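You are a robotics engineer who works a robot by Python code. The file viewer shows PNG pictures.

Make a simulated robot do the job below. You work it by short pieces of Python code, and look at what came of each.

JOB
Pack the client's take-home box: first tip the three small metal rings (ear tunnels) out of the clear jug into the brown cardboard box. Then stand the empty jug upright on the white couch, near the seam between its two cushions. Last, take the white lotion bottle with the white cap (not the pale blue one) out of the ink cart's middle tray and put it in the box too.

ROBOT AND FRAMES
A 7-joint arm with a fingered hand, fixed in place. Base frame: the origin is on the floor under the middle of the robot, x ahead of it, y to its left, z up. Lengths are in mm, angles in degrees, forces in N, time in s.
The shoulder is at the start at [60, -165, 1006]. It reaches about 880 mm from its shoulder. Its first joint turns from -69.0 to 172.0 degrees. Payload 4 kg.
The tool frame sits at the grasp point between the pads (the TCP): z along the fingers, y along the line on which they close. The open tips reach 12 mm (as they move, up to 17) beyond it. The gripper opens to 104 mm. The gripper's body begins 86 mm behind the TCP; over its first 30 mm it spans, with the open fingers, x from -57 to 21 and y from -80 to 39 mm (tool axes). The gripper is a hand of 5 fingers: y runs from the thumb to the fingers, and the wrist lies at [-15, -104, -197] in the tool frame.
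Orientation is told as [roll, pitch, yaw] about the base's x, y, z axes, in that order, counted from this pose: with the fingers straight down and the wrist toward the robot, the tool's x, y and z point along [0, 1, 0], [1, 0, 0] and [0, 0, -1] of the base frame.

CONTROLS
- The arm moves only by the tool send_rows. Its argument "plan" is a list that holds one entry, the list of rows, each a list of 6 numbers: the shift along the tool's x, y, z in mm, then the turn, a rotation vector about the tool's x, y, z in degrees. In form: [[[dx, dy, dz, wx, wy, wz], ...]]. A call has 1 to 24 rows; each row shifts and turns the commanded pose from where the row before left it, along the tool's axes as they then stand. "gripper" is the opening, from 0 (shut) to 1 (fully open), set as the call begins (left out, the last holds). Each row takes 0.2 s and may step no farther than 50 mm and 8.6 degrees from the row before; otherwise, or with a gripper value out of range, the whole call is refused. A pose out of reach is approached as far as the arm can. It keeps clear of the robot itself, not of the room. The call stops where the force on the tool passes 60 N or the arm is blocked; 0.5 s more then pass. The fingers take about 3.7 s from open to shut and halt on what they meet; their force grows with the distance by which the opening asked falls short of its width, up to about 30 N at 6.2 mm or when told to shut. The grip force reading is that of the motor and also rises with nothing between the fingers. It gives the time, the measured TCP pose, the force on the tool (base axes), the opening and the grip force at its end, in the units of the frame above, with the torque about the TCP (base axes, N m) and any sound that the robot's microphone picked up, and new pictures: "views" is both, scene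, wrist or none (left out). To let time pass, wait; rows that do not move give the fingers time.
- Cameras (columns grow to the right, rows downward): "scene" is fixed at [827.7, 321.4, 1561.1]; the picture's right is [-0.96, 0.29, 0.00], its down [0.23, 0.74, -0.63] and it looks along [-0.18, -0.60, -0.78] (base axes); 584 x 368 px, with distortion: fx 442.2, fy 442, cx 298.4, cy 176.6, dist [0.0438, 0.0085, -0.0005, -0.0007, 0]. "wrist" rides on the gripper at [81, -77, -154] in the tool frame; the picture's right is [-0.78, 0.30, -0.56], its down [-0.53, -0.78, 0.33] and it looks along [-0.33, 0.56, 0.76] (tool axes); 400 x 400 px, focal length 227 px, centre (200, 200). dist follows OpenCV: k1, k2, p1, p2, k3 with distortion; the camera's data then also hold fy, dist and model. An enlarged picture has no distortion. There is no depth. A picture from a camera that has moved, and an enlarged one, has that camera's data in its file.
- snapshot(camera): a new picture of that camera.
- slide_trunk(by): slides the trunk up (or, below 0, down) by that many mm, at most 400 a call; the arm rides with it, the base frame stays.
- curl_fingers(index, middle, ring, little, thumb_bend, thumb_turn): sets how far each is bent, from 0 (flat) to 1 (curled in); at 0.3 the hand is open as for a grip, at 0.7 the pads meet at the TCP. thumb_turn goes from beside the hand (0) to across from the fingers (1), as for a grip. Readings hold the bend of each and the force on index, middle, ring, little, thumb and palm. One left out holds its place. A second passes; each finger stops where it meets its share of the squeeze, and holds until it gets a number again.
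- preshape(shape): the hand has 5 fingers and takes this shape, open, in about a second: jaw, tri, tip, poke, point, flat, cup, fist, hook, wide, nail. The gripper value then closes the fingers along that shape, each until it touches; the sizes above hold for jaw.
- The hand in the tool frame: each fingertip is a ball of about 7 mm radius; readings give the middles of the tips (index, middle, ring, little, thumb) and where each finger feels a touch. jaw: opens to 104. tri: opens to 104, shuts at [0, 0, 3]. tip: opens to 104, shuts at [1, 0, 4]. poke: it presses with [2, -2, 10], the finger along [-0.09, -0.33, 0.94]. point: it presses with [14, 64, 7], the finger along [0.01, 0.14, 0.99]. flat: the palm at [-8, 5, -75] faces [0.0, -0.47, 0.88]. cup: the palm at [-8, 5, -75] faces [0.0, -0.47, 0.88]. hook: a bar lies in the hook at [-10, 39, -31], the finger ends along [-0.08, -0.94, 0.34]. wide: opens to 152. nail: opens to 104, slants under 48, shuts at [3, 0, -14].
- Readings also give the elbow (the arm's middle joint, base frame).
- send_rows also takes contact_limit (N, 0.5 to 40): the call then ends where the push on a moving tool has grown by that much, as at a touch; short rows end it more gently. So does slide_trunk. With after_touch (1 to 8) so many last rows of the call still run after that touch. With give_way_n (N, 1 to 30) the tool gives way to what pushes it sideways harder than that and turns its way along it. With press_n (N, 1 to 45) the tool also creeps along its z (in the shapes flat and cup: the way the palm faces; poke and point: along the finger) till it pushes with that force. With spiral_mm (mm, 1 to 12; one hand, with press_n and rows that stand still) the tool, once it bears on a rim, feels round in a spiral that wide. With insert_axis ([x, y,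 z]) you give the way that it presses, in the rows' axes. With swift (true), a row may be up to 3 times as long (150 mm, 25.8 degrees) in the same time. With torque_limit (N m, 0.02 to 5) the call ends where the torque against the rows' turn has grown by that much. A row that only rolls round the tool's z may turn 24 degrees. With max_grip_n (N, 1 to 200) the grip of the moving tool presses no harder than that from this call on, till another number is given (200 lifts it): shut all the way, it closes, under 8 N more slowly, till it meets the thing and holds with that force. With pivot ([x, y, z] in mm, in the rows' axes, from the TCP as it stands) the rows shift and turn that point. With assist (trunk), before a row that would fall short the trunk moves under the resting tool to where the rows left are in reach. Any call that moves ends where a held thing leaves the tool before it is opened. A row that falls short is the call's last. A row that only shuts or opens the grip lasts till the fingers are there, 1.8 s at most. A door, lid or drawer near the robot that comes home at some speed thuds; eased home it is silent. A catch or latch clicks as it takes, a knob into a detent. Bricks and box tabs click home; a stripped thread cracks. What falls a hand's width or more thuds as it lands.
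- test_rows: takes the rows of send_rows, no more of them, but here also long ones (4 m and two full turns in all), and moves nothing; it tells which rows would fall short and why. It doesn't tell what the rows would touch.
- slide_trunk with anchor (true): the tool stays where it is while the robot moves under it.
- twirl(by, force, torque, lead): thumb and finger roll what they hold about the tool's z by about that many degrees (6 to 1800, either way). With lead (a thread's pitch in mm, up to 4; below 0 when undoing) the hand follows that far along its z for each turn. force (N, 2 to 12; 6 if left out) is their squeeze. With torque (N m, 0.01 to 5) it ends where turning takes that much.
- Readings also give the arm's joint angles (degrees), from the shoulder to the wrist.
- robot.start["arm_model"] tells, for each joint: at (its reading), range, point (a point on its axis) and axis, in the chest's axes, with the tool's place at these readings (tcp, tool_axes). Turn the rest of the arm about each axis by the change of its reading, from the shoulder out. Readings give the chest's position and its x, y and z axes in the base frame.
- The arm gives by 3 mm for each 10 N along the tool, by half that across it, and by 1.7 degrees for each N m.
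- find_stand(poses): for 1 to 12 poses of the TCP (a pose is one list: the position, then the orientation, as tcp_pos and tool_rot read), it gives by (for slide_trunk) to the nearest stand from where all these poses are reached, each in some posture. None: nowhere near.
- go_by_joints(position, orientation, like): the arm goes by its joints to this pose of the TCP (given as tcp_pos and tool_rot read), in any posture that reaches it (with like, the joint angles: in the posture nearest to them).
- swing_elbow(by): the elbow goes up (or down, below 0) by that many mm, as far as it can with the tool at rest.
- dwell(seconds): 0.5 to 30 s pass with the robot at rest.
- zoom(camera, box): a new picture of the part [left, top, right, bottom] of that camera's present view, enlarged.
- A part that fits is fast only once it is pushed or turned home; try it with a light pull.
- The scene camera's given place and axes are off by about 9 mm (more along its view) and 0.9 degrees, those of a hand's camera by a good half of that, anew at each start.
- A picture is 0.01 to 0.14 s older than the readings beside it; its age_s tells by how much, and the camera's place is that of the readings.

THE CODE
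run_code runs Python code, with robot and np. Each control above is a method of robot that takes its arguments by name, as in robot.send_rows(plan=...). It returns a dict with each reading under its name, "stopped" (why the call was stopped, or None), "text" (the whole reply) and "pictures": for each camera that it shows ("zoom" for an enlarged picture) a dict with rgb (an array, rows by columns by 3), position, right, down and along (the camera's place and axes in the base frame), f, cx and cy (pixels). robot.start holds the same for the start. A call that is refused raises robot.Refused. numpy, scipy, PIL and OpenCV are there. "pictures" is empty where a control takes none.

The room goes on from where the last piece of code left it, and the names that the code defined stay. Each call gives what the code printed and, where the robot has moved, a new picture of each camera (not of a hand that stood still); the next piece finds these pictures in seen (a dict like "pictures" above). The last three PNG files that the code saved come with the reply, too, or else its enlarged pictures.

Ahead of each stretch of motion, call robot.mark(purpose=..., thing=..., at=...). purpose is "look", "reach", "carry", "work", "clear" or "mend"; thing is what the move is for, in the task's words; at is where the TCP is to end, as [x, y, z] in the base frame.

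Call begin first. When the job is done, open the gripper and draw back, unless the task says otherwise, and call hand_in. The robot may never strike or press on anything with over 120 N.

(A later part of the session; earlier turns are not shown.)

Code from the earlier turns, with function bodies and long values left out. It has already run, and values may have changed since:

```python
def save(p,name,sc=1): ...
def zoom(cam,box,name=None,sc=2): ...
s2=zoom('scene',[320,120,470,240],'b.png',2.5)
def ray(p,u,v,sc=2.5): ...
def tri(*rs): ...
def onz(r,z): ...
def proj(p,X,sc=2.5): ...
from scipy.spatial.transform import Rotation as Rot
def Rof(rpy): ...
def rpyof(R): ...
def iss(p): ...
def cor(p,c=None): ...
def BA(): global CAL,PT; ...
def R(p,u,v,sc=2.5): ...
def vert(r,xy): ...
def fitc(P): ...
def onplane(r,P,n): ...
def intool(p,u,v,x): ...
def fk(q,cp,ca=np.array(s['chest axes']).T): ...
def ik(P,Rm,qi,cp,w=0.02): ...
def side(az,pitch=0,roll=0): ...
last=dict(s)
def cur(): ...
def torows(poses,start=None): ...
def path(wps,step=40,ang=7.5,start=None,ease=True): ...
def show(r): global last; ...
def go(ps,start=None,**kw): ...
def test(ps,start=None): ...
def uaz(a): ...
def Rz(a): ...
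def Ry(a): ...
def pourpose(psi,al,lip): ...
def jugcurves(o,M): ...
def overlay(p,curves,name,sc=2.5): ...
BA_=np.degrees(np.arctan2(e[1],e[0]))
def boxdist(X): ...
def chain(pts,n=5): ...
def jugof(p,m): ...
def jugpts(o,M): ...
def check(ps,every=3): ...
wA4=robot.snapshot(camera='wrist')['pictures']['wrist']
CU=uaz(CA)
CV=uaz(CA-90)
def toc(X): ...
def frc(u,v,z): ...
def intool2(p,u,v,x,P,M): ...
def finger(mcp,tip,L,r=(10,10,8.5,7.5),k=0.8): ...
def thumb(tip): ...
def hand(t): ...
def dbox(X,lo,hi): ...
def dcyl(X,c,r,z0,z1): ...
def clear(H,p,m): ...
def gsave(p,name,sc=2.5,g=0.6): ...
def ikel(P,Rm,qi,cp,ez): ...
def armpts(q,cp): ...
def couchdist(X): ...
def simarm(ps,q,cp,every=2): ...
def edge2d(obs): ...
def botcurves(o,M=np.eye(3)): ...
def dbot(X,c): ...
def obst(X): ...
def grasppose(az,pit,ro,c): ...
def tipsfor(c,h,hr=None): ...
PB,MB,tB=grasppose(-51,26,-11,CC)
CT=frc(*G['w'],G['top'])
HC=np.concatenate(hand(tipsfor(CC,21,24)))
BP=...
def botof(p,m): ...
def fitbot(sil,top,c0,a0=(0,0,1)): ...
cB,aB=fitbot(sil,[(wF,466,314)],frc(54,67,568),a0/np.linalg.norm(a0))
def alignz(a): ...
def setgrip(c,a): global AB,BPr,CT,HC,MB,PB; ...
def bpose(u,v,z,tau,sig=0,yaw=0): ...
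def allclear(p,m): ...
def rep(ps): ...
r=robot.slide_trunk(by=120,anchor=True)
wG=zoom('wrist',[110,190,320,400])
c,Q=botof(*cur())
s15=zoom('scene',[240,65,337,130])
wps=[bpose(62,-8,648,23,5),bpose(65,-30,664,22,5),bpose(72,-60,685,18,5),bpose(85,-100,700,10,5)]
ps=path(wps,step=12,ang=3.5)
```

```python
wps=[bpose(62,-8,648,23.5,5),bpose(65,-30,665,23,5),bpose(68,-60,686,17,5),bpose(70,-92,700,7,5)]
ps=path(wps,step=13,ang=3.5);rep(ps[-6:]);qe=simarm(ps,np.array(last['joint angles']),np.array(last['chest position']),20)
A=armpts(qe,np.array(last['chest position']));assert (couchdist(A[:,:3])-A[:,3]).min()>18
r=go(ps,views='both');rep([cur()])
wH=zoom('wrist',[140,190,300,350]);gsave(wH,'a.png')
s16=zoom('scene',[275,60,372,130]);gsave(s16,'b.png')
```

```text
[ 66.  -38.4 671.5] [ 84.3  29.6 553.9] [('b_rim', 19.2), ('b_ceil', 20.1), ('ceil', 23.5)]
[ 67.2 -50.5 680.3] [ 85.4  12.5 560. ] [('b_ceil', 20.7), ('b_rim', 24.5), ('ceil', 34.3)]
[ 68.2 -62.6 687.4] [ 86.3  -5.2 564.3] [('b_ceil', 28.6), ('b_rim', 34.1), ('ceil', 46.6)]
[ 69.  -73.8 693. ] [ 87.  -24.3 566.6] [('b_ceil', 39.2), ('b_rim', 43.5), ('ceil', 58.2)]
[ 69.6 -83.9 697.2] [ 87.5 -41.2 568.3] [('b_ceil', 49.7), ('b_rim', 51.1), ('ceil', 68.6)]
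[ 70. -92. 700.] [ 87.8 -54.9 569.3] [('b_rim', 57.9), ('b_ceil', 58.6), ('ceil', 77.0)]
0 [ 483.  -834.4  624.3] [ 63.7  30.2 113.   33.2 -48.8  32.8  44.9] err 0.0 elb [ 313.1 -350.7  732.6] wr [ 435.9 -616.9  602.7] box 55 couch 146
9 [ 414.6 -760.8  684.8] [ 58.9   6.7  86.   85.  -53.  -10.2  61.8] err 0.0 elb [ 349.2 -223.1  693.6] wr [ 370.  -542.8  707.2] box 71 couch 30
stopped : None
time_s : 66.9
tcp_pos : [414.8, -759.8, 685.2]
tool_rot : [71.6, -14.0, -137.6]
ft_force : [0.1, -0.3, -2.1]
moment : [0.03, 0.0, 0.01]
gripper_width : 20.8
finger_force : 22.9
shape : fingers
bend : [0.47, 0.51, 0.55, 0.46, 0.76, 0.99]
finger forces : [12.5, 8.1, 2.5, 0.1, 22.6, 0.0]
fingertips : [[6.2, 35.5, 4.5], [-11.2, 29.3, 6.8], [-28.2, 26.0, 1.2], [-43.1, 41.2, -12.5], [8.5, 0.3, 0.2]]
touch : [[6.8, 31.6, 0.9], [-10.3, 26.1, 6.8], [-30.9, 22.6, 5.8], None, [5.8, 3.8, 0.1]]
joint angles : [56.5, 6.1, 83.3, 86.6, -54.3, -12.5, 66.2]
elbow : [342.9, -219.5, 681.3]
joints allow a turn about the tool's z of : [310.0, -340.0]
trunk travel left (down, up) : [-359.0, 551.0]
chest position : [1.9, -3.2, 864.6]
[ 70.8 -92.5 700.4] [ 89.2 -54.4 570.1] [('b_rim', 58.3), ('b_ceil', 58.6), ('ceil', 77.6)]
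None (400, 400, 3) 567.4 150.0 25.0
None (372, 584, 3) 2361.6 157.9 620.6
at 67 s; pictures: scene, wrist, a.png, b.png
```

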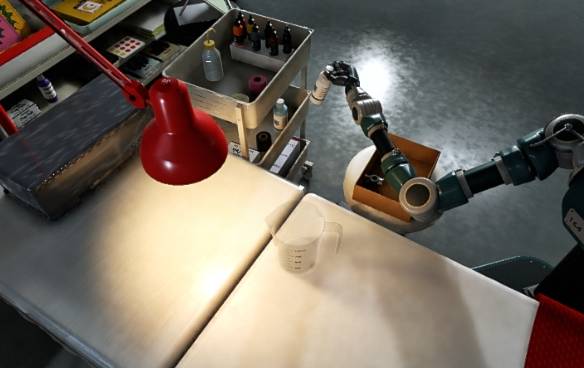

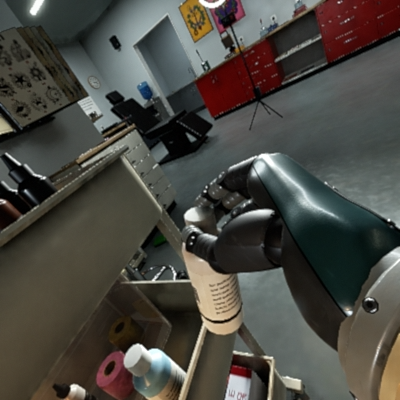

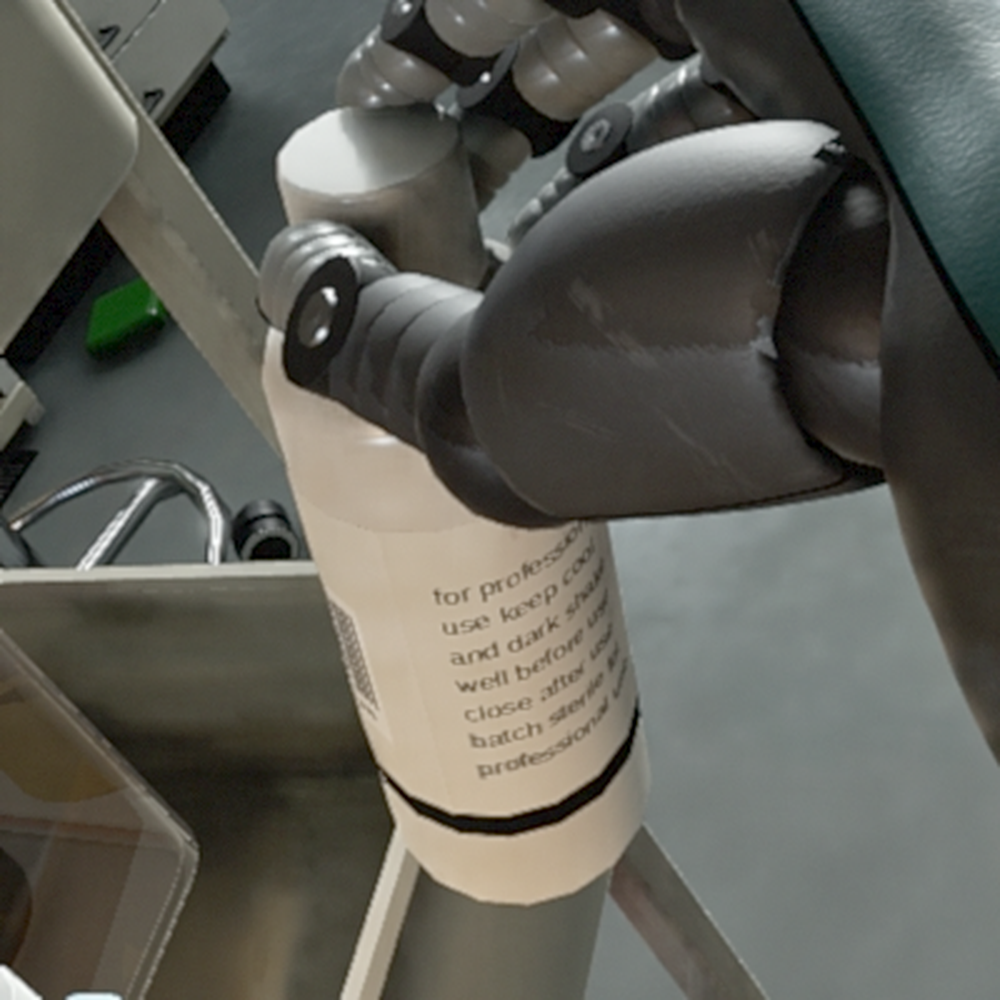

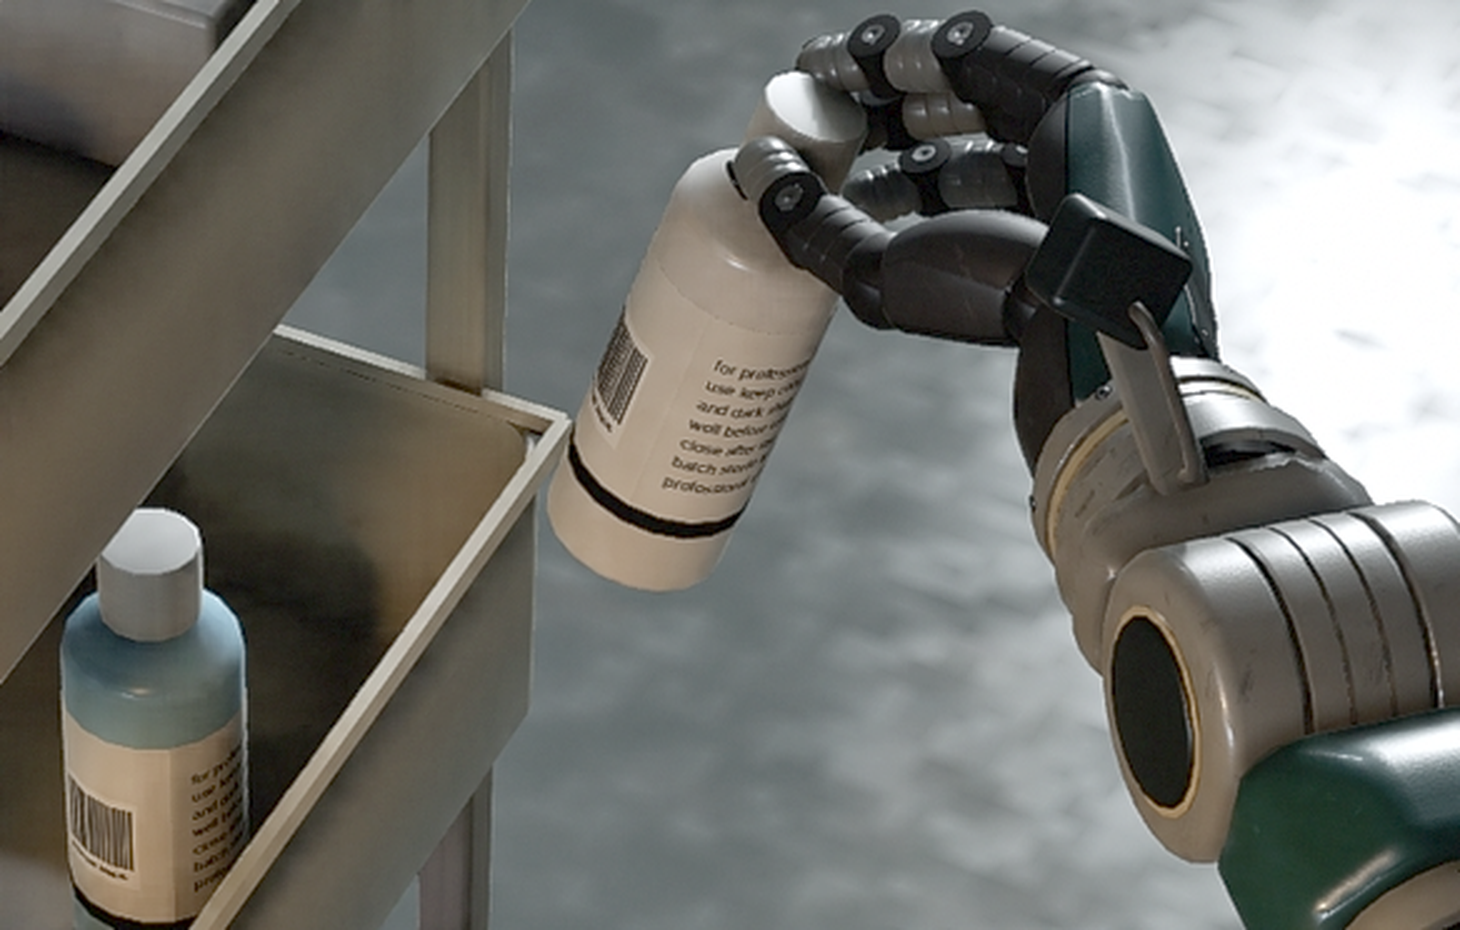

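```python
sil=[(wH,285,460,24.1),(wH,330,610,24.1),(wH,393,810,24.1),(wH,607,525,24.1),(wH,645,730,24.1),(wH,282,195,13),(wH,476,210,13),(s16,655,245,24.1),(s16,570,445,24.1),(s16,836,305,24.1),(s16,745,515,24.1)]
c,Q=botof(*cur())
cB,aB=fitbot(sil,[(wH,366,149),(s16,815,106)],c,Q@AB);print(cB,c,np.degrees(np.arccos(aB@Q@AB)))
setgrip(cB,aB);at=MB.T@AB;print(np.round(at,3).tolist(),MB.T@(CT-PB))
zb=569.5
BX=np.array([onz(R(s2,*uv),zb) for uv in [(425,496),(668,94),(1084,246),(877,684)]]);BC=BX.mean(0)*[1,1,0]
print(BC,vert(R(s2,402,610),BX[0,:2]),vert(R(wA4,467,312),BX[3,:2]+[0,-3]),onplane(R(s2,880,297),BX[1]+uaz(BA_)*3,uaz(BA_)))
RINGS=np.array([onz(R(wA4,*uv),513) for uv in [(105,125),(180,110),(262,160)]]);print((RINGS-BC)@Rz(BA_))
ZF=500
def liepose(phi,el,rol,ctr):
    a=uaz(phi)*np.cos(np.radians(el))+[0,0,np.sin(np.radians(el))]
    dn=np.array([0,0,-1.]);dn-=a*(a@dn);dn/=np.linalg.norm(dn);dn=Rot.from_rotvec(a*np.radians(rol)).apply(dn)
    zt=np.array([0,0,1.]);zt-=at*(at@zt);zt/=np.linalg.norm(zt)
    m=np.c_[a,dn,np.cross(a,dn)]@np.c_[at,zt,np.cross(at,zt)].T
    c=np.array(ctr)+a*68.5;return c+m@MB.T@(PB-CT),m
def boxclear(p,m):
    c,Q=botof(p,m);X=BPr@Q.T+c;Hs=HC[:,:3]@m.T+p
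    return 'hand %.0f bottle %.0f rings %.0f %.0f cart %.0f'%((boxdist(Hs)-HC[:,3]).min(),boxdist(X).min(),(np.linalg.norm(Hs[:,None]-RINGS,axis=2).min(1)-HC[:,3]).min()-16,np.linalg.norm(X[:,None]-RINGS,axis=2).min()-16,min(allclear(p,m).values()))
qn=np.array(last['joint angles']);cp=np.array(last['chest position']);Pn,Mn=cur()
for UP in (260,):
  for phi in (45,0,-45):
    ctr=BC+uaz(BA_)*-25+uaz(BA_+90)*(15 if phi>-40 else 0)+[0,0,ZF+28]
    pf,mf=liepose(phi,3,0,ctr);print(UP,phi,pf,rpyof(mf),boxclear(pf,mf))
    ps=path([liepose(phi,20,0,ctr+[0,0,130]),(pf,mf)],start=(Pn+[0,0,UP],Mn));simarm(ps,qn,cp+[0,0,UP],4)
```

```text
[-0.4 -0.2 -0.3 -0.8 -0.8  0.2  0.1 -1.1 -0.4 -0.4  0.1 -0.  -0.1  0.2
 -0.1 -0.   0.1]
[ 401.9 -769.2  701.7] [ 401.4 -768.3  700.4] 1.635705257342824
[0.773, 0.38, -0.507] [11.  19.4 -5.5]
[ 294.9 -421.2    0. ] (array([ 445.2, -398.8,  498.3]), np.float64(1.5430129527389256)) (array([ 320.7, -275.7,  502.5]), np.float64(1.1144336672719057)) [ 197.3 -491.9  504.8]
[[ 50.7 -77.3 513. ]
 [ 31.8 -59.9 513. ]
 [ 40.2 -36.8 513. ]]
260 45 [ 292.8 -384.2  535.2] [-25.   11.8 -21.4] hand 12 bottle -1 rings 7 26 cart 361
0 [ 406.7 -737.2  944.8] [ 48.    4.6  76.8  92.4 -44.7 -20.2  61.9] err 0.0 elb [ 315.2 -210.4  902.3] wr [ 350.6 -522.   968.7] box 273 couch 222
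4 [ 367.8 -627.   928.8] [ 19.6  -1.3  62.8 119.1 -17.7 -44.3  43.9] err 0.0 elb [ 184.  -174.2  806.9] wr [ 264.5 -434.4  976.1] box 223 couch 172
8 [ 329.2 -513.7  879.9] [ -5.9  -4.2  55.6 136.4   1.1 -58.2  29.1] err 0.0 elb [  37.8 -155.6  784.8] wr [ 190.9 -364.7  973.3] box 217 couch 229
12 [ 301.7 -429.2  799.5] [-24.5  -2.1  46.  139.8  11.4 -63.9  14.7] err 0.0 elb [ -67.  -165.7  808.9] wr [ 166.6 -333.8  950.1] box 241 couch 312
16 [ 290.3 -390.2  705.3] [-29.7   7.4  34.2 130.5  14.3 -69.8   1.5] err 0.0 elb [ -90.9 -218.8  824.7] wr [ 197.1 -336.8  901.4] box 257 couch 329
20 [ 290.7 -384.7  592.5] [-24.9   6.9  21.7 112.4  -4.2 -63.9  -0.3] err 0.0 elb [ -63.5 -212.3  811.3] wr [ 241.2 -311.1  797.8] box 182 couch 222
22 [ 292.8 -384.2  535.2] [-20.8   4.9  18.3 100.4 -14.9 -58.2   2.7] err 0.0 elb [ -40.9 -199.5  801.5] wr [ 258.2 -295.6  737.7] box 122 couch 168
260 0 [ 316.2 -415.6  535.2] [-25.   11.8 -66.4] hand 12 bottle -1 rings 2 -0 cart 323
0 [ 406.3 -733.1  942.4] [ 49.8   3.6  77.8  93.1 -46.4 -20.9  61.3] err 0.0 elb [ 322.2 -205.   909.4] wr [ 353.1 -517.9  972.1] box 281 couch 227
4 [ 365.6 -601.3  907.4] [ 30.5  -8.8  66.  121.3 -29.2 -49.3  38.6] err 0.0 elb [ 240.1 -130.1  836.6] wr [ 284.8 -409.   988.2] box 247 couch 160
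8 [ 329.8 -479.6  825.4] [ 16.5 -19.9  58.7 134.2 -26.2 -66.6  19.4] err 0.0 elb [163.7 -64.1 815.3] wr [ 249.2 -330.7  971.4] box 248 couch 145
12 [ 312.9 -419.2  714.7] [  9.  -21.6  53.3 125.5 -29.2 -74.4   5.2] err 0.0 elb [123.6 -53.9 808.2] wr [ 272.2 -318.9  910.4] box 241 couch 149
16 [ 313.3 -415.6  592.7] [  9.2 -16.8  51.  100.4 -40.9 -69.3   9.5] err 0.0 elb [126.5 -80.7 800.7] wr [ 329.8 -328.5  798.1] box 183 couch 153
18 [ 316.2 -415.6  535.2] [ 10.9 -13.3  50.5  85.4 -47.6 -65.6  17. ] err 0.0 elb [ 137.2 -100.7  798.5] wr [ 354.4 -328.5  737.7] box 121 couch 129
260 -45 [ 321.1 -465.   535.2] [ -25.    11.8 -111.4] hand -9 bottle -1 rings 20 27 cart 216
0 [ 405.2 -730.9  937.6] [ 52.8   2.8  80.   93.  -49.8 -20.4  61.7] err 0.0 elb [ 333.  -199.9  922.3] wr [ 357.4 -515.4  973.7] box 294 couch 236
4 [ 358.9 -589.7  874.6] [ 46.9 -14.8  75.7 117.9 -48.8 -46.7  41.8] err 0.0 elb [308.1 -95.5 900. ] wr [ 317.6 -402.9  990.4] box 308 couch 207
8 [ 324.4 -482.2  761.4] [ 40.5 -23.   73.7 118.1 -60.7 -65.   34.5] err 0.0 elb [273.7 -48.7 884.4] wr [ 327.7 -358.3  947.6] box 305 couch 191
12 [ 318.3 -462.1  630.1] [ 38.7 -14.1  78.3  91.  -70.1 -72.1  36.4] err 0.0 elb [ 273.4 -100.3  865.7] wr [ 380.4 -401.1  836.1] box 222 couch 176
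15 [ 321.1 -465.   535.2] [ 36.5  -2.7  80.2  62.6 -74.2 -72.2  48.2] err 0.0 elb [ 266.5 -167.6  852.6] wr [ 409.7 -430.4  737.7] box 120 couch 154
at 67 s; pictures: none, as the robot has not moved
```

```python
ZF=502;ctr=BC+uaz(BA_)*-22+uaz(BA_+90)*28+[0,0,ZF+24.3+68*np.sin(np.radians(1))]
for rol in (-10,0,10): print(rol,boxclear(*liepose(45,1,rol,ctr+[0,0,14])))
UP=200
wps=[liepose(45,45,0,ctr+[15,-140,190]),liepose(45,12,0,ctr+[0,0,95]),liepose(45,1,0,ctr+[0,0,22])]
ps=path(wps,start=(Pn+[0,0,UP],Mn),step=34,ang=6.5);simarm(ps,qn,cp+[0,0,UP],2)
for p,m in ps[::2]: c,Q=botof(p,m);print(p,np.round(Q@AB,2).tolist(),boxclear(p,m))
print(min(min(allclear(Pn+[0,0,z],Mn).values()) for z in range(0,201,10)))
r=robot.slide_trunk(by=UP);show(r)
ps=path(wps,step=34,ang=6.5);test(ps[1::2])
```

```text
-10 hand 11 bottle 15 rings 28 39 cart 383
0 hand 19 bottle 15 rings 24 39 cart 375
10 hand 21 bottle 15 rings 20 39 cart 368
0 [ 407.5 -757.9  885. ] [ 48.    8.1  77.   88.3 -43.7 -19.5  62.7] err 0.0 elb [ 312.5 -230.9  844.4] wr [ 349.9 -543.   907.7] box 212 couch 174
2 [ 390.9 -750.8  882.9] [ 32.8  12.2  68.9  94.1 -24.4 -30.9  55.7] err 0.0 elb [ 245.2 -254.   792.3] wr [ 306.7 -545.5  910.7] box 166 couch 168
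4 [ 372.5 -738.3  877.6] [ 18.2  17.1  65.3  99.3  -6.4 -39.2  49.3] err 0.0 elb [ 169.3 -281.   763.4] wr [ 259.7 -548.7  914.8] box 152 couch 210
6 [ 353.7 -719.3  868.4] [  3.7  21.6  64.9 103.2  11.4 -44.3  42.8] err 0.0 elb [  89.9 -306.1  756.3] wr [ 213.8 -552.5  919.8] box 166 couch 274
8 [ 335.5 -693.6  855. ] [-10.1  25.2  66.1 105.6  29.2 -47.   34.6] err 0.0 elb [  16.6 -325.4  767.9] wr [ 173.7 -556.2  925.4] box 198 couch 340
10 [ 319.3 -661.7  837.4] [-21.8  27.6  67.6 107.   46.  -49.2  23.7] err 0.0 elb [ -40.3 -337.7  789.7] wr [ 144.  -558.8  930.9] box 222 couch 393
12 [ 305.8 -624.8  816.3] [-30.1  29.1  68.2 107.9  59.4 -53.2  11.6] err 0.0 elb [ -76.7 -345.4  811.4] wr [ 128.  -558.8  935. ] box 244 couch 416
14 [ 295.8 -584.6  792.4] [-35.7  30.6  67.1 108.9  68.1 -58.5   1.3] err 0.0 elb [ -97.6 -352.7  829.7] wr [ 127.3 -554.7  936.5] box 262 couch 425
16 [ 289.7 -543.1  767.1] [-39.5  32.8  63.8 110.2  72.6 -63.7  -6.1] err 0.0 elb [-107.6 -363.3  846. ] wr [ 141.2 -545.3  934.3] box 278 couch 432
18 [ 287.1 -493.   738.4] [-41.9  32.3  56.7 118.9  61.7 -65.9  -1.5] err 0.0 elb [-116.5 -360.   850.1] wr [ 166.  -490.9  926.4] box 283 couch 433
20 [ 285.4 -421.7  697.2] [-39.8  28.2  40.9 131.   35.5 -71.3  10.3] err 0.0 elb [-115.1 -336.   829.4] wr [ 193.1 -390.7  898.5] box 262 couch 355
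22 [ 284.6 -377.3  651. ] [-34.7  25.3  23.1 132.4  12.3 -77.8  15.7] err 0.0 elb [ -96.5 -316.3  803.9] wr [ 219.6 -319.   857. ] box 236 couch 277
24 [ 284.9 -373.2  603.4] [-30.7  23.9  13.3 125.3  -0.3 -78.3  16.8] err 0.0 elb [ -79.6 -306.1  788.9] wr [ 240.2 -294.7  808. ] box 194 couch 220
26 [ 285.9 -372.8  555. ] [-27.   22.2   6.6 116.3  -9.2 -76.5  18.2] err 0.0 elb [ -63.3 -294.4  775.6] wr [ 256.3 -279.2  756. ] box 143 couch 170
[ 407.5 -757.9  885. ] [-0.24, 0.06, 0.97] hand 292 bottle 262 rings 344 390 cart 39
[ 390.9 -750.8  882.9] [-0.15, 0.04, 0.99] hand 293 bottle 261 rings 351 380 cart 63
[ 372.5 -738.3  877.6] [-0.05, 0.03, 1.0] hand 297 bottle 257 rings 364 366 cart 92
[ 353.7 -719.3  868.4] [0.07, 0.05, 1.0] hand 303 bottle 243 rings 382 347 cart 126
[ 335.5 -693.6  855. ] [0.19, 0.08, 0.98] hand 305 bottle 214 rings 398 325 cart 159
[ 319.3 -661.7  837.4] [0.31, 0.15, 0.94] hand 281 bottle 184 rings 370 301 cart 191
[ 305.8 -624.8  816.3] [0.4, 0.23, 0.88] hand 250 bottle 153 rings 333 275 cart 217
[ 295.8 -584.6  792.4] [0.47, 0.34, 0.82] hand 219 bottle 124 rings 295 247 cart 240
[ 289.7 -543.1  767.1] [0.5, 0.45, 0.74] hand 187 bottle 97 rings 256 219 cart 260
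[ 287.1 -493.   738.4] [0.56, 0.56, 0.61] hand 155 bottle 76 rings 210 187 cart 291
[ 285.4 -421.7  697.2] [0.64, 0.64, 0.44] hand 129 bottle 56 rings 157 144 cart 340
[ 284.6 -377.3  651. ] [0.68, 0.68, 0.26] hand 83 bottle 46 rings 113 107 cart 374
[ 284.9 -373.2  603.4] [0.7, 0.7, 0.12] hand 45 bottle 33 rings 68 70 cart 378
[ 285.9 -372.8  555. ] [0.71, 0.71, 0.02] hand 21 bottle 23 rings 30 42 cart 377
29.2
stopped : None
time_s : 69.9
tcp_pos : [413.9, -759.5, 885.1]
tool_rot : [71.3, -14.1, -137.8]
ft_force : [0.9, -0.4, -1.5]
moment : [0.03, 0.01, 0.02]
gripper_width : 20.8
finger_force : 23.2
shape : fingers
bend : [0.47, 0.51, 0.55, 0.46, 0.76, 0.99]
finger forces : [12.4, 8.1, 2.7, 0.1, 22.5, 0.1]
fingertips : [[6.2, 35.5, 4.5], [-11.2, 29.3, 6.8], [-28.2, 26.0, 1.2], [-43.1, 41.2, -12.5], [8.5, 0.3, 0.2]]
touch : [[7.2, 32.0, 2.0], [-9.7, 25.5, 7.3], [-29.7, 22.8, 6.4], None, [6.1, 4.1, -0.7]]
joint angles : [56.5, 6.0, 83.4, 86.6, -54.5, -12.5, 66.2]
elbow : [345.2, -218.1, 882.7]
trunk travel left (down, up) : [-559.0, 351.0]
chest position : [3.0, -4.0, 1065.5]
13 every row is in reach
fingertips at the last pose, as now bent (base frame): [[318.0, -382.0, 564.0], [308.0, -396.0, 570.0], [302.0, -408.0, 583.0], [316.0, -422.0, 598.0], [287.0, -366.0, 574.0]]
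at 70 s; pictures: scene, wrist
```

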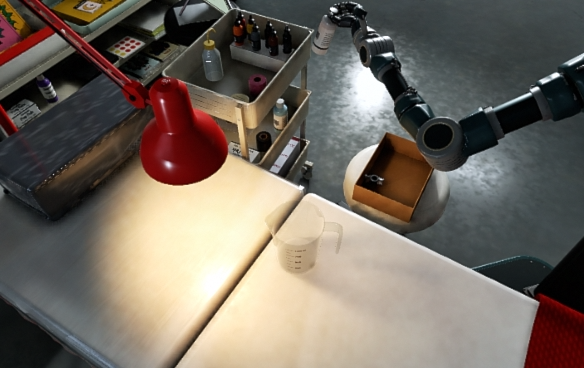

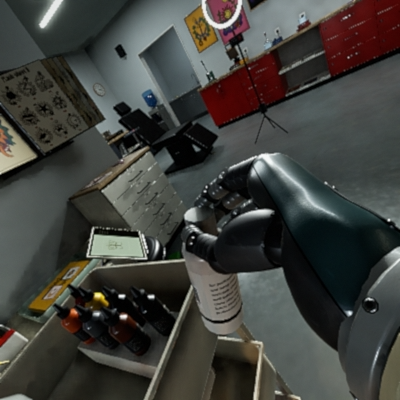

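```python
wps=[liepose(42,55,0,ctr+[5,-40,150]),liepose(45,32,0,ctr+[0,0,50])]
ps=path(wps,step=32,ang=6.5);qe=simarm(ps,np.array(last['joint angles']),np.array(last['chest position']),3)
for p,m in ps[-9:]: c,Q=botof(p,m);print(p,np.round(Q@AB,2).tolist(),boxclear(p,m))
tr=robot.test_rows(plan=[torows(ps[1::2]+[ps[-1],liepose(45,1,0,ctr)])])['text'];print(tr)
assert tr.startswith('every row')
r=go(ps,views='both')
c,Q=botof(*cur())
wH=robot.snapshot(camera='wrist')['pictures']['wrist'];overlay(wH,botcurves(c-137*Q@AB,alignz(Q@AB))+[np.r_[BX,BX[:1]]],'a.png')
s16=zoom('scene',[330,110,490,250]);overlay(s16,botcurves(c-137*Q@AB,alignz(Q@AB)),'b.png')
```

```text
0 [ 403.8 -743.8  884.8] [ 46.6   5.8  76.4  91.9 -42.3 -21.   62.1] err 0.0 elb [ 310.  -218.3  837.7] wr [ 345.9 -529.   908. ] box 208 couch 165
3 [ 368.  -685.4  877.9] [ 20.6   6.4  66.1 109.7 -12.3 -39.5  51.3] err 0.0 elb [ 188.  -221.   753.8] wr [ 262.7 -490.7  910.1] box 159 couch 158
6 [ 330.9 -618.1  857.7] [ -4.6   8.5  65.  121.9  15.3 -47.9  43.2] err 0.0 elb [  44.3 -232.8  732.1] wr [ 178.2 -463.4  910.1] box 165 couch 249
9 [ 300.4 -550.2  822.6] [-27.8  10.6  65.  126.4  42.5 -46.3  30.8] err 0.0 elb [ -84.4 -245.   768.7] wr [ 117.1 -453.1  906.2] box 201 couch 357
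12 [ 281.3 -488.   776.3] [-42.9  14.2  61.4 125.7  64.4 -45.5  11.3] err 0.0 elb [-152.3 -265.1  820.7] wr [  95.2 -454.6  895.8] box 253 couch 420
15 [ 274.7 -435.4  725.8] [-48.3  20.1  54.7 122.9  73.9 -50.4  -4. ] err 0.0 elb [-164.  -297.1  848. ] wr [ 112.1 -457.2  877.8] box 262 couch 426
18 [ 276.  -397.   655.1] [-44.1  17.7  41.  125.9  46.5 -53.7   1.4] err 0.0 elb [-149.3 -280.8  825.1] wr [ 148.7 -398.   839. ] box 223 couch 349
20 [ 278.9 -379.8  607.8] [-39.4  14.5  32.5 123.8  30.3 -55.6   2.2] err 0.0 elb [-131.8 -260.3  802.4] wr [ 171.5 -364.   803.4] box 189 couch 296
[ 281.3 -488.   776.3] [0.36, 0.23, 0.91] hand 195 bottle 95 rings 256 172 cart 316
[ 277.7 -469.2  759.5] [0.39, 0.27, 0.88] hand 180 bottle 83 rings 234 159 cart 326
[ 275.6 -451.7  742.5] [0.41, 0.32, 0.85] hand 166 bottle 73 rings 213 146 cart 335
[ 274.7 -435.4  725.8] [0.42, 0.37, 0.83] hand 153 bottle 65 rings 194 134 cart 342
[ 274.7 -420.6  707. ] [0.46, 0.43, 0.78] hand 141 bottle 56 rings 173 125 cart 352
[ 275.1 -407.9  682. ] [0.51, 0.48, 0.71] hand 121 bottle 44 rings 147 114 cart 361
[ 276.  -397.   655.1] [0.55, 0.53, 0.65] hand 94 bottle 33 rings 121 99 cart 369
[ 277.3 -387.7  629.6] [0.58, 0.57, 0.59] hand 69 bottle 28 rings 97 83 cart 375
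[ 278.9 -379.8  607.8] [0.6, 0.6, 0.53] hand 50 bottle 21 rings 78 69 cart 380
every row is in reach
fingertips at the last pose, as now bent (base frame): [[318.0, -383.0, 518.0], [308.0, -396.0, 525.0], [302.0, -407.0, 538.0], [317.0, -421.0, 553.0], [288.0, -366.0, 529.0]]
stopped : None
time_s : 74.4
tcp_pos : [276.4, -377.9, 612.9]
tool_rot : [1.1, -0.8, -18.7]
ft_force : [0.9, 0.4, 2.3]
moment : [-0.1, 0.01, 0.01]
gripper_width : 19.9
finger_force : 24.8
shape : fingers
bend : [0.48, 0.5, 0.59, 0.46, 0.77, 0.99]
finger forces : [14.1, 8.2, 4.0, 0.0, 22.9, 0.0]
fingertips : [[5.8, 35.6, 4.4], [-10.3, 29.9, 8.4], [-27.9, 21.1, 0.5], [-43.1, 41.2, -12.5], [8.8, 1.7, -0.4]]
touch : [[7.1, 33.0, 0.5], [-9.3, 26.1, 6.9], [-24.3, 21.7, 8.1], None, [6.2, 5.7, -0.1]]
joint angles : [-40.5, 15.7, 31.6, 124.8, 29.2, -55.2, 4.5]
elbow : [-138.6, -268.2, 806.9]
joints allow a turn about the tool's z of : [30.0, -220.0]
trunk travel left (down, up) : [-559.0, 351.0]
chest position : [0.1, -2.3, 1065.5]
None (372, 584, 3) 1176.6 -3.0 176.9
at 74 s; pictures: scene, wrist, a.png, b.png
```

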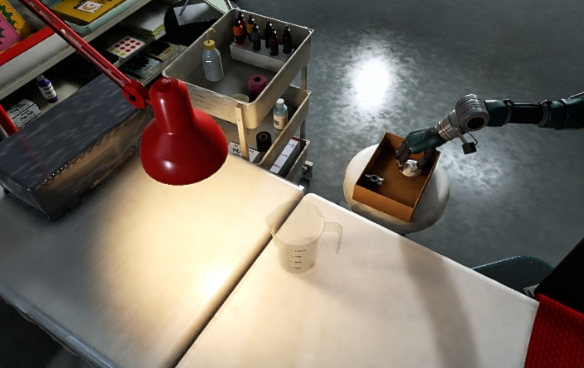

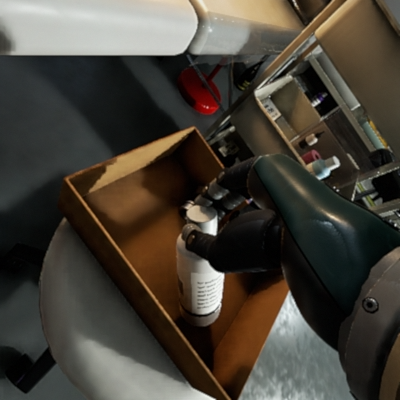

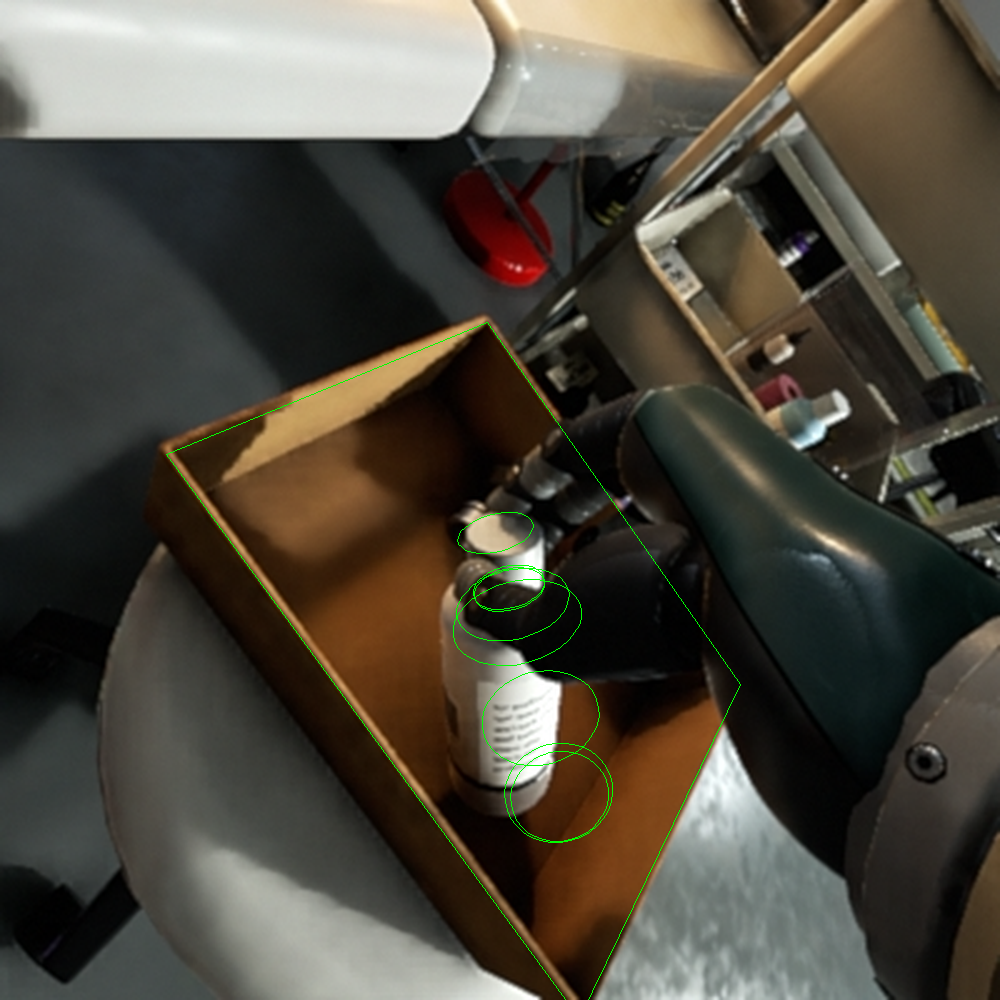

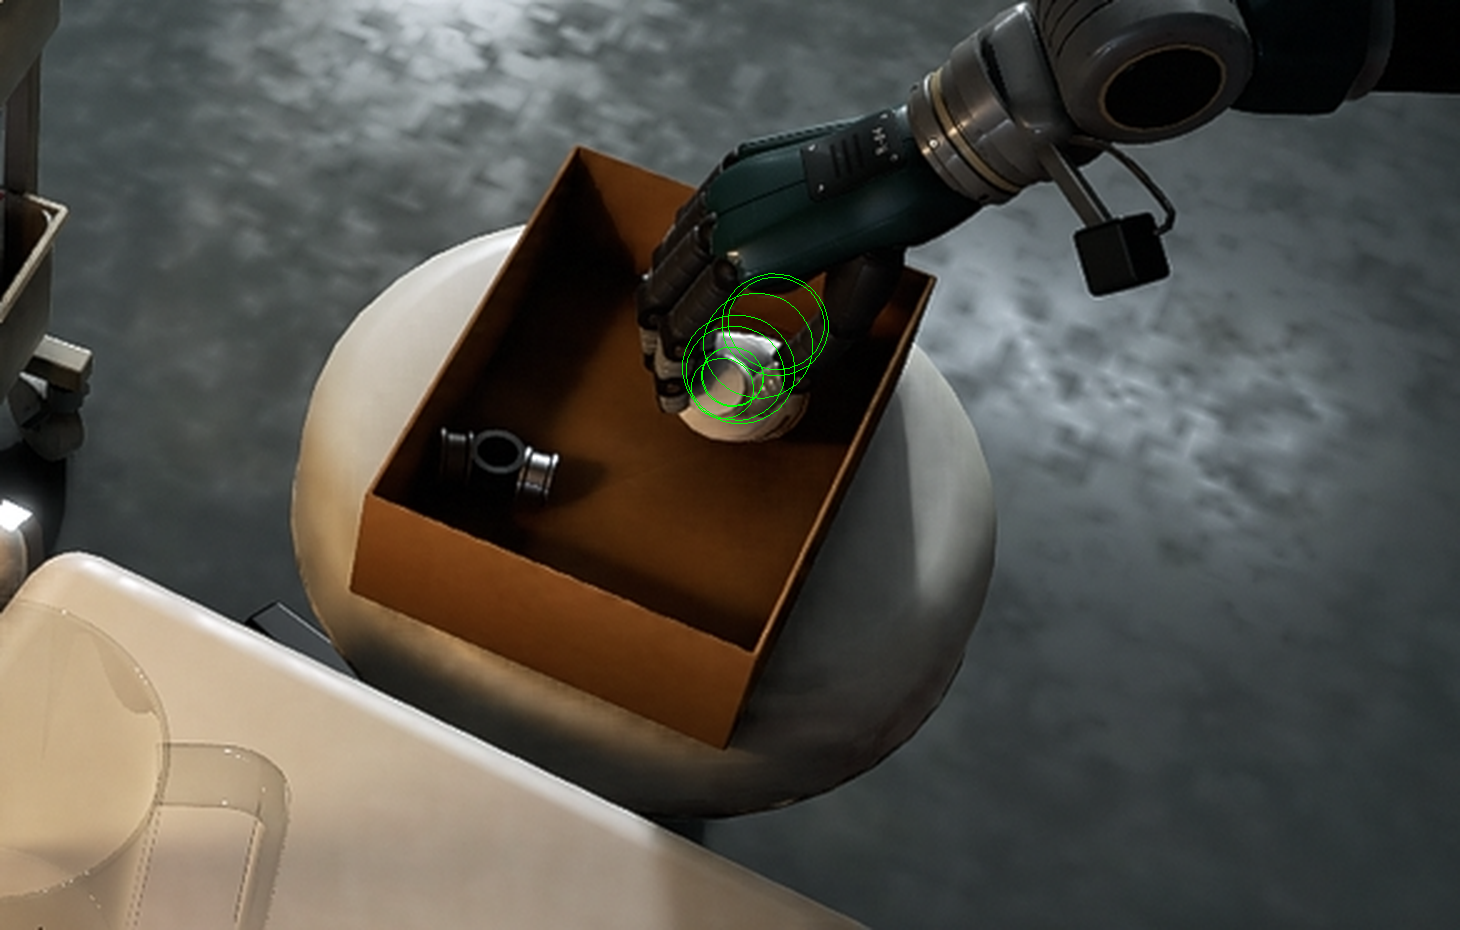

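```python
wH=zoom('wrist',[130,190,280,340]);gsave(wH,'a.png',g=0.7)
s16=zoom('scene',[365,135,462,197]);gsave(s16,'b.png',g=0.7)
```

```text
None (400, 400, 3) 605.3 186.7 26.7
None (372, 584, 3) 2658.4 -397.3 249.7
at 74 s; pictures: a.png, b.png
```

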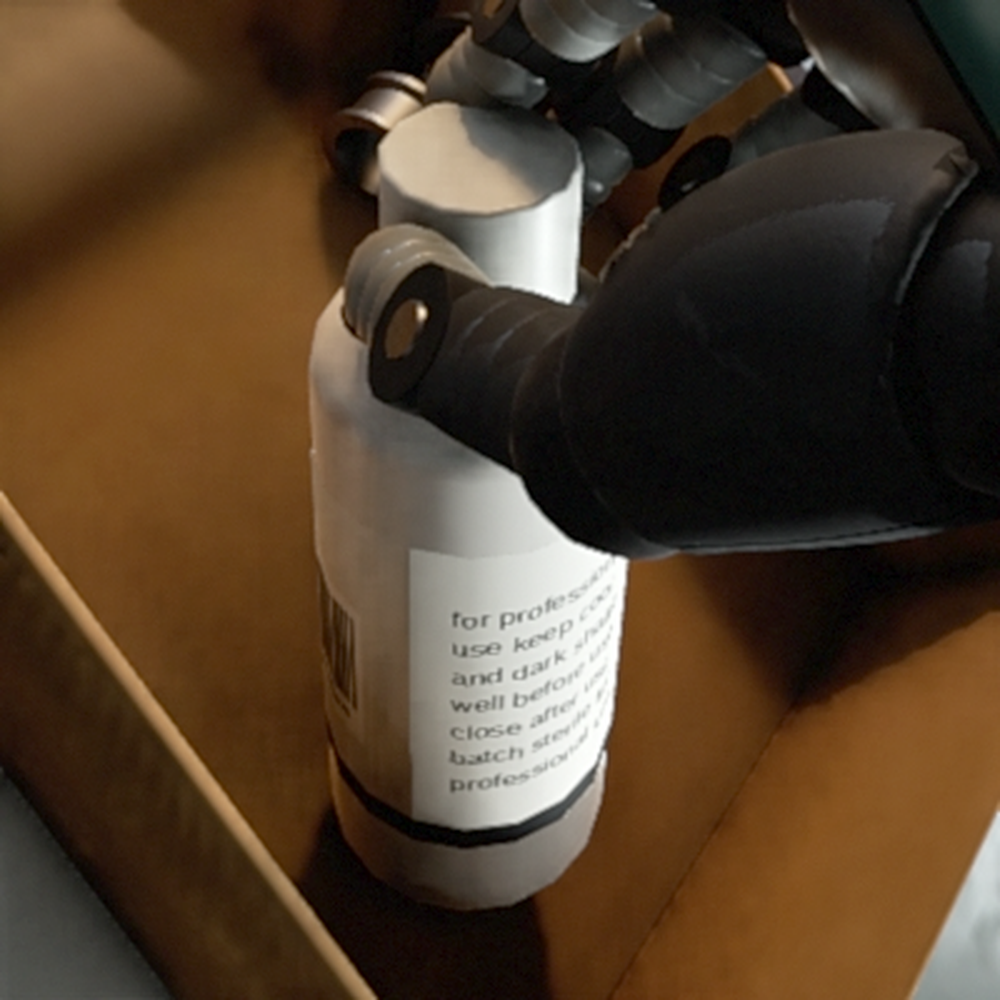

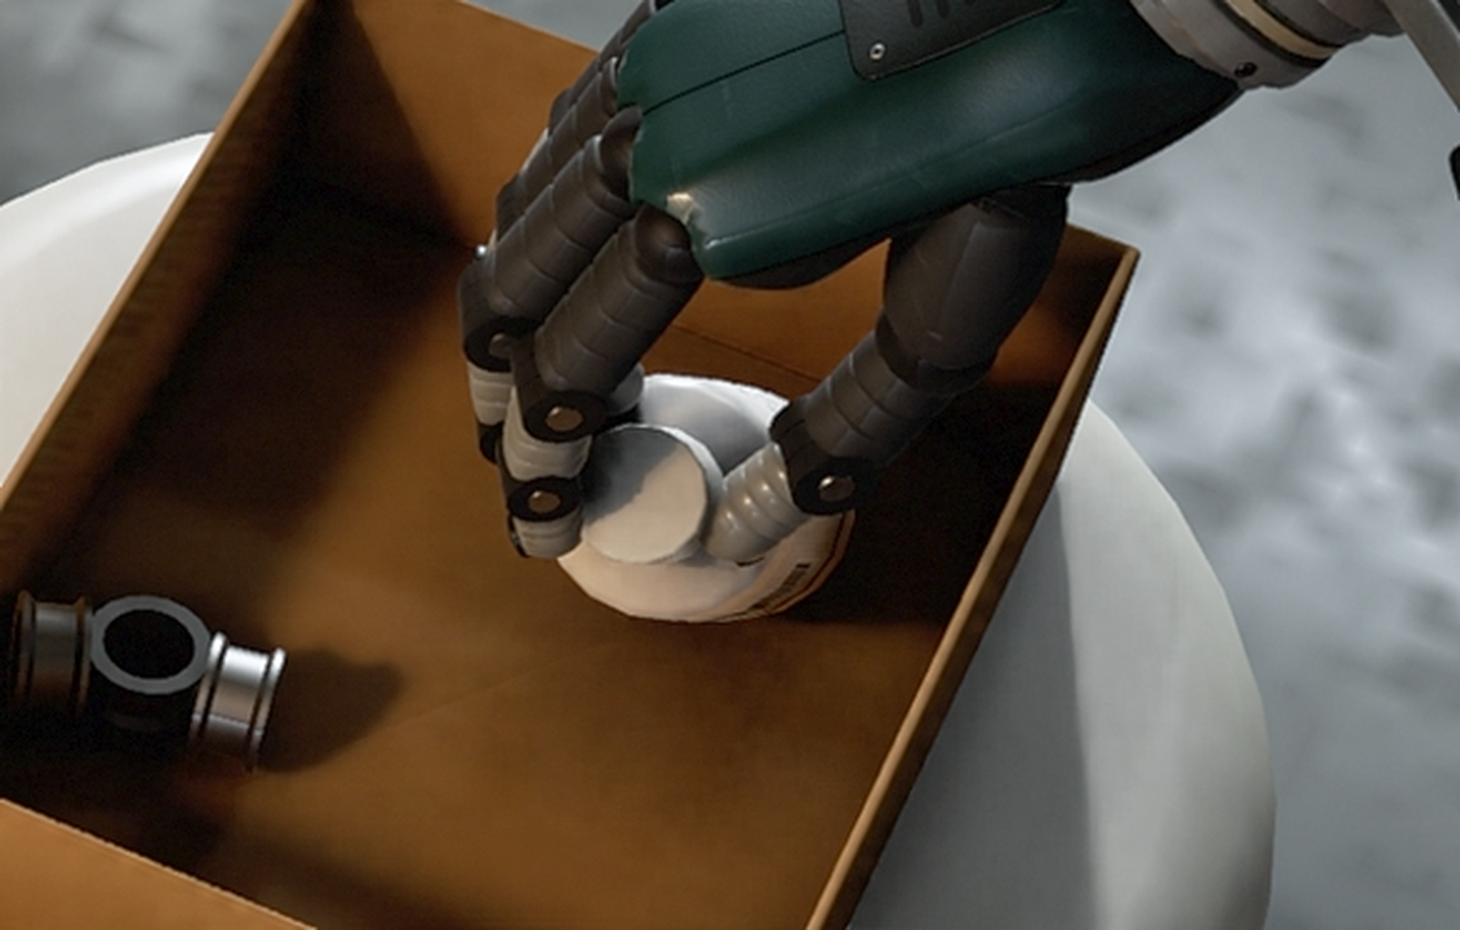

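```python
sil=[(wH,309,400,24.1),(wH,316,560,24.1),(wH,328,750,24.1),(wH,628,562,24.1),(wH,610,745,24.1),(wH,377,190,13),(wH,583,200,13),(wH,578,290,13),(s16,690,376,24.1),(s16,720,622,24.1)]
c,Q=botof(*cur())
cB,aB=fitbot(sil,[(wH,479,160),(s16,642,494)],c,np.array([.55,.4,.73]));print(cB,c,np.degrees(np.arccos(aB@Q@AB)))
setgrip(cB,aB);at=MB.T@AB
el=np.degrees(np.arcsin(aB[2]));phi=np.degrees(np.arctan2(aB[1],aB[0]));X=BPr+cB;print(el,phi,X[:,2].min(),(cB-137*aB-BC)@Rz(BA_))
dn=np.array([0,0,-1.]);dn-=aB*(aB@dn);dn/=np.linalg.norm(dn);PV=cB-136*aB+23.5*dn;print(PV)
def lay(e,lift=0):
    Q=Rot.from_rotvec(uaz(phi+90)*np.radians(el-e)).as_matrix();return PV+Q@(PB-PV)+[0,0,lift],Q@MB
for e in (40,30,20,10,3,0):
    p,m=lay(e);c,Q=botof(p,m);print(e,p,rpyof(m),(c-BC)@Rz(BA_),boxclear(p,m),'couch',(couchdist(HC[:,:3]@m.T+p)-HC[:,3]).min().round())
ps=[lay(e) for e in np.linspace(el,0,11)[1:]];test(ps);simarm(ps,np.array(last['joint angles']),np.array(last['chest position']),3)
```

```text
[-0.1  0.3  0.3  0.7  0.9  0.5  1.   1.1 -1.   0.9 -0.  -0.1  0.   0.8
 -0.  -0.4]
[ 299.3 -378.2  617.6] [ 298.2 -373.8  618.8] 13.87046917217367
45.389765237964525 41.469090187088476 504.6244910325991 [-62.7  33.  520. ]
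[ 240.2 -430.4  504.3]
40 [ 283.8 -371.3  606.6] [ -3.6   1.9 -18.7] [ 43.6  26.8 609.7] hand 48 bottle 3 rings 75 58 cart 381 couch 178.0
30 [ 296.3 -360.3  592.6] [-12.3   6.8 -19.4] [ 60.6  25.8 592.6] hand 40 bottle 3 rings 61 48 cart 378 couch 151.0
20 [ 306.8 -351.   575.9] [-21.2  11.6 -20.8] [ 74.3  25.  572.9] hand 25 bottle 3 rings 50 39 cart 377 couch 101.0
10 [ 315.  -343.8  557. ] [-30.4  16.1 -23. ] [ 84.4  24.4 551. ] hand -0 bottle 2 rings 40 30 cart 373 couch 51.0
3 [ 319.2 -340.1  542.8] [-37.1  19.  -25.1] [ 89.1  24.2 534.8] hand -7 bottle 2 rings 36 27 cart 370 couch 19.0
0 [ 320.6 -338.9  536.5] [-40.   20.1 -26. ] [ 90.5  24.1 527.8] hand -9 bottle 2 rings 34 26 cart 368 couch 8.0
10 every row is in reach
fingertips at the last pose, as now bent (base frame): [[351.0, -353.0, 512.0], [342.0, -365.0, 522.0], [336.0, -372.0, 540.0], [358.0, -386.0, 552.0], [325.0, -335.0, 526.0]]
0 [ 282.7 -372.3  607.7] [-37.2  15.6  28.8 125.1  22.3 -60.2   6.2] err 0.0 elb [-123. -264.  796.] wr [ 186.9 -345.4  808. ] box 194 couch 278
3 [ 299.5 -357.5  588.2] [-27.8  14.6  17.9 122.7   2.2 -72.7   8.8] err 0.0 elb [ -76.1 -254.7  766.7] wr [ 240.1 -298.3  795.6] box 181 couch 214
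6 [ 312.3 -346.2  564. ] [-19.2  13.5   7.4 115.2 -14.1 -81.9   9.5] err 0.0 elb [ -30.1 -244.9  747.1] wr [ 289.7 -254.5  766.8] box 152 couch 146
9 [ 320.6 -338.9  536.5] [-11.5  12.1  -1.1 103.3 -26.8 -88.1  10.1] err 0.0 elb [  12.9 -234.   735.5] wr [ 332.8 -216.5  723.3] box 116 couch 75
at 74 s; pictures: scene, wrist
```

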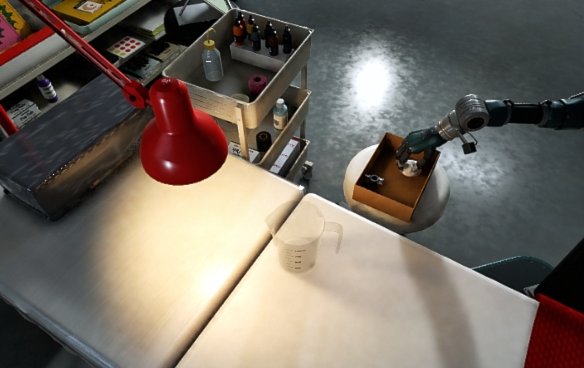

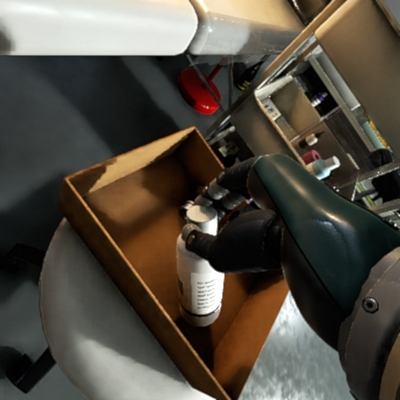

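```python
GP=CT-AB*10
def lay2(t,rol=12,lat=-6):
    e=el*(1-t);Qb=Rot.from_rotvec(uaz(phi+90)*np.radians(el-e)).as_matrix()
    g=PV+Qb@(GP-PV)-uaz(phi)*38*t+uaz(phi+90)*lat*t+[0,0,3*np.sin(np.pi*t)+1.0*t]
    Q=Rot.from_rotvec(Qb@AB*np.radians(rol*t)).as_matrix()@Rot.from_rotvec(uaz(phi+90)*np.radians((el-6)*t)).as_matrix()
    return g+Q@(PB-GP),Q@MB
HO=np.concatenate(hand([[6,42,4],[-11,42,4],[-27,42,0],[-43,42,-12.5],[0.6,-16,3]]))
for rol in (-12,0,12,20):
    p,m=lay2(1,rol);Hs=HO[:,:3]@m.T+p
    print(rol,p,rpyof(m),boxclear(p,m),(np.array(last['fingertips'])@m.T+p)[:,2],'open',(boxdist(Hs)-HO[:,3]).min().round(1),(boxdist(Hs)-HO[:,3])[Hs[:,2]>545].min().round(1),((np.linalg.norm(Hs[:,None]-RINGS,axis=2).min(1)-HO[:,3]).min()-16).round(1))
```

```text
-12 [ 294.5 -368.1  533.5] [-39.2   6.8 -25.2] hand 7 bottle -9 rings 17 26 cart 378 [522.3 530.  548.2 565.3 528.1] open 1.3 1.3 12.1
0 [ 295.4 -369.1  536.9] [-34.2  17.7 -24.1] hand 11 bottle -10 rings 13 27 cart 368 [519.5 526.7 545.  557.3 532. ] open 8.8 12.3 6.6
12 [ 296.7 -370.6  539.9] [-28.6  28.6 -21.9] hand 8 bottle -9 rings 10 27 cart 357 [517.1 523.5 541.2 548.  535.7] open 5.2 12.0 2.1
20 [ 297.9 -371.9  541.7] [-24.2  35.7 -19.6] hand 7 bottle -9 rings 8 28 cart 350 [515.7 521.5 538.3 541.3 538.1] open 3.2 11.4 -2.9
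at 74 s; pictures: none, as the robot has not moved
```

```python
ps=[lay2(t,0,-5) for t in np.linspace(0,1,12)[1:]]
robot.mark(purpose='carry',thing='white lotion bottle into the box',at=[float(x) for x in ps[-1][0]])
r=go(ps,contact_limit=8,views='both');print(ps[-1][0])
wH=zoom('wrist',[120,180,300,360]);gsave(wH,'a.png',g=0.7)
s16=zoom('scene',[340,125,470,225]);gsave(s16,'b.png',g=0.7)
```

```text
stopped : None
time_s : 78.0
tcp_pos : [295.6, -370.6, 533.4]
tool_rot : [-34.4, 18.2, -24.4]
ft_force : [0.4, 1.9, 5.4]
moment : [-0.19, 0.12, 0.0]
gripper_width : 20.4
finger_force : 26.9
shape : fingers
bend : [0.47, 0.51, 0.59, 0.46, 0.77, 0.99]
finger forces : [13.9, 8.7, 5.3, 0.1, 25.1, 0.1]
fingertips : [[5.5, 36.0, 5.6], [-11.8, 30.0, 6.7], [-27.5, 21.8, 1.0], [-43.1, 41.2, -12.5], [9.0, 1.4, -0.1]]
touch : [[7.3, 32.8, 2.4], [-10.2, 25.9, 6.6], [-27.0, 20.5, 7.6], None, [6.6, 5.4, -0.1]]
joint angles : [-18.6, 14.0, 5.7, 108.3, -19.6, -81.4, 9.5]
elbow : [-24.7, -248.6, 744.6]
joints allow a turn about the tool's z of : [180.0, -230.0]
trunk travel left (down, up) : [-559.0, 351.0]
chest position : [0.0, -1.7, 1065.2]
[ 294.7 -368.4  536.9]
None (400, 400, 3) 504.4 177.8 44.4
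None (372, 584, 3) 1646.1 -102.9 191.9
at 78 s; pictures: scene, wrist, a.png, b.png
```

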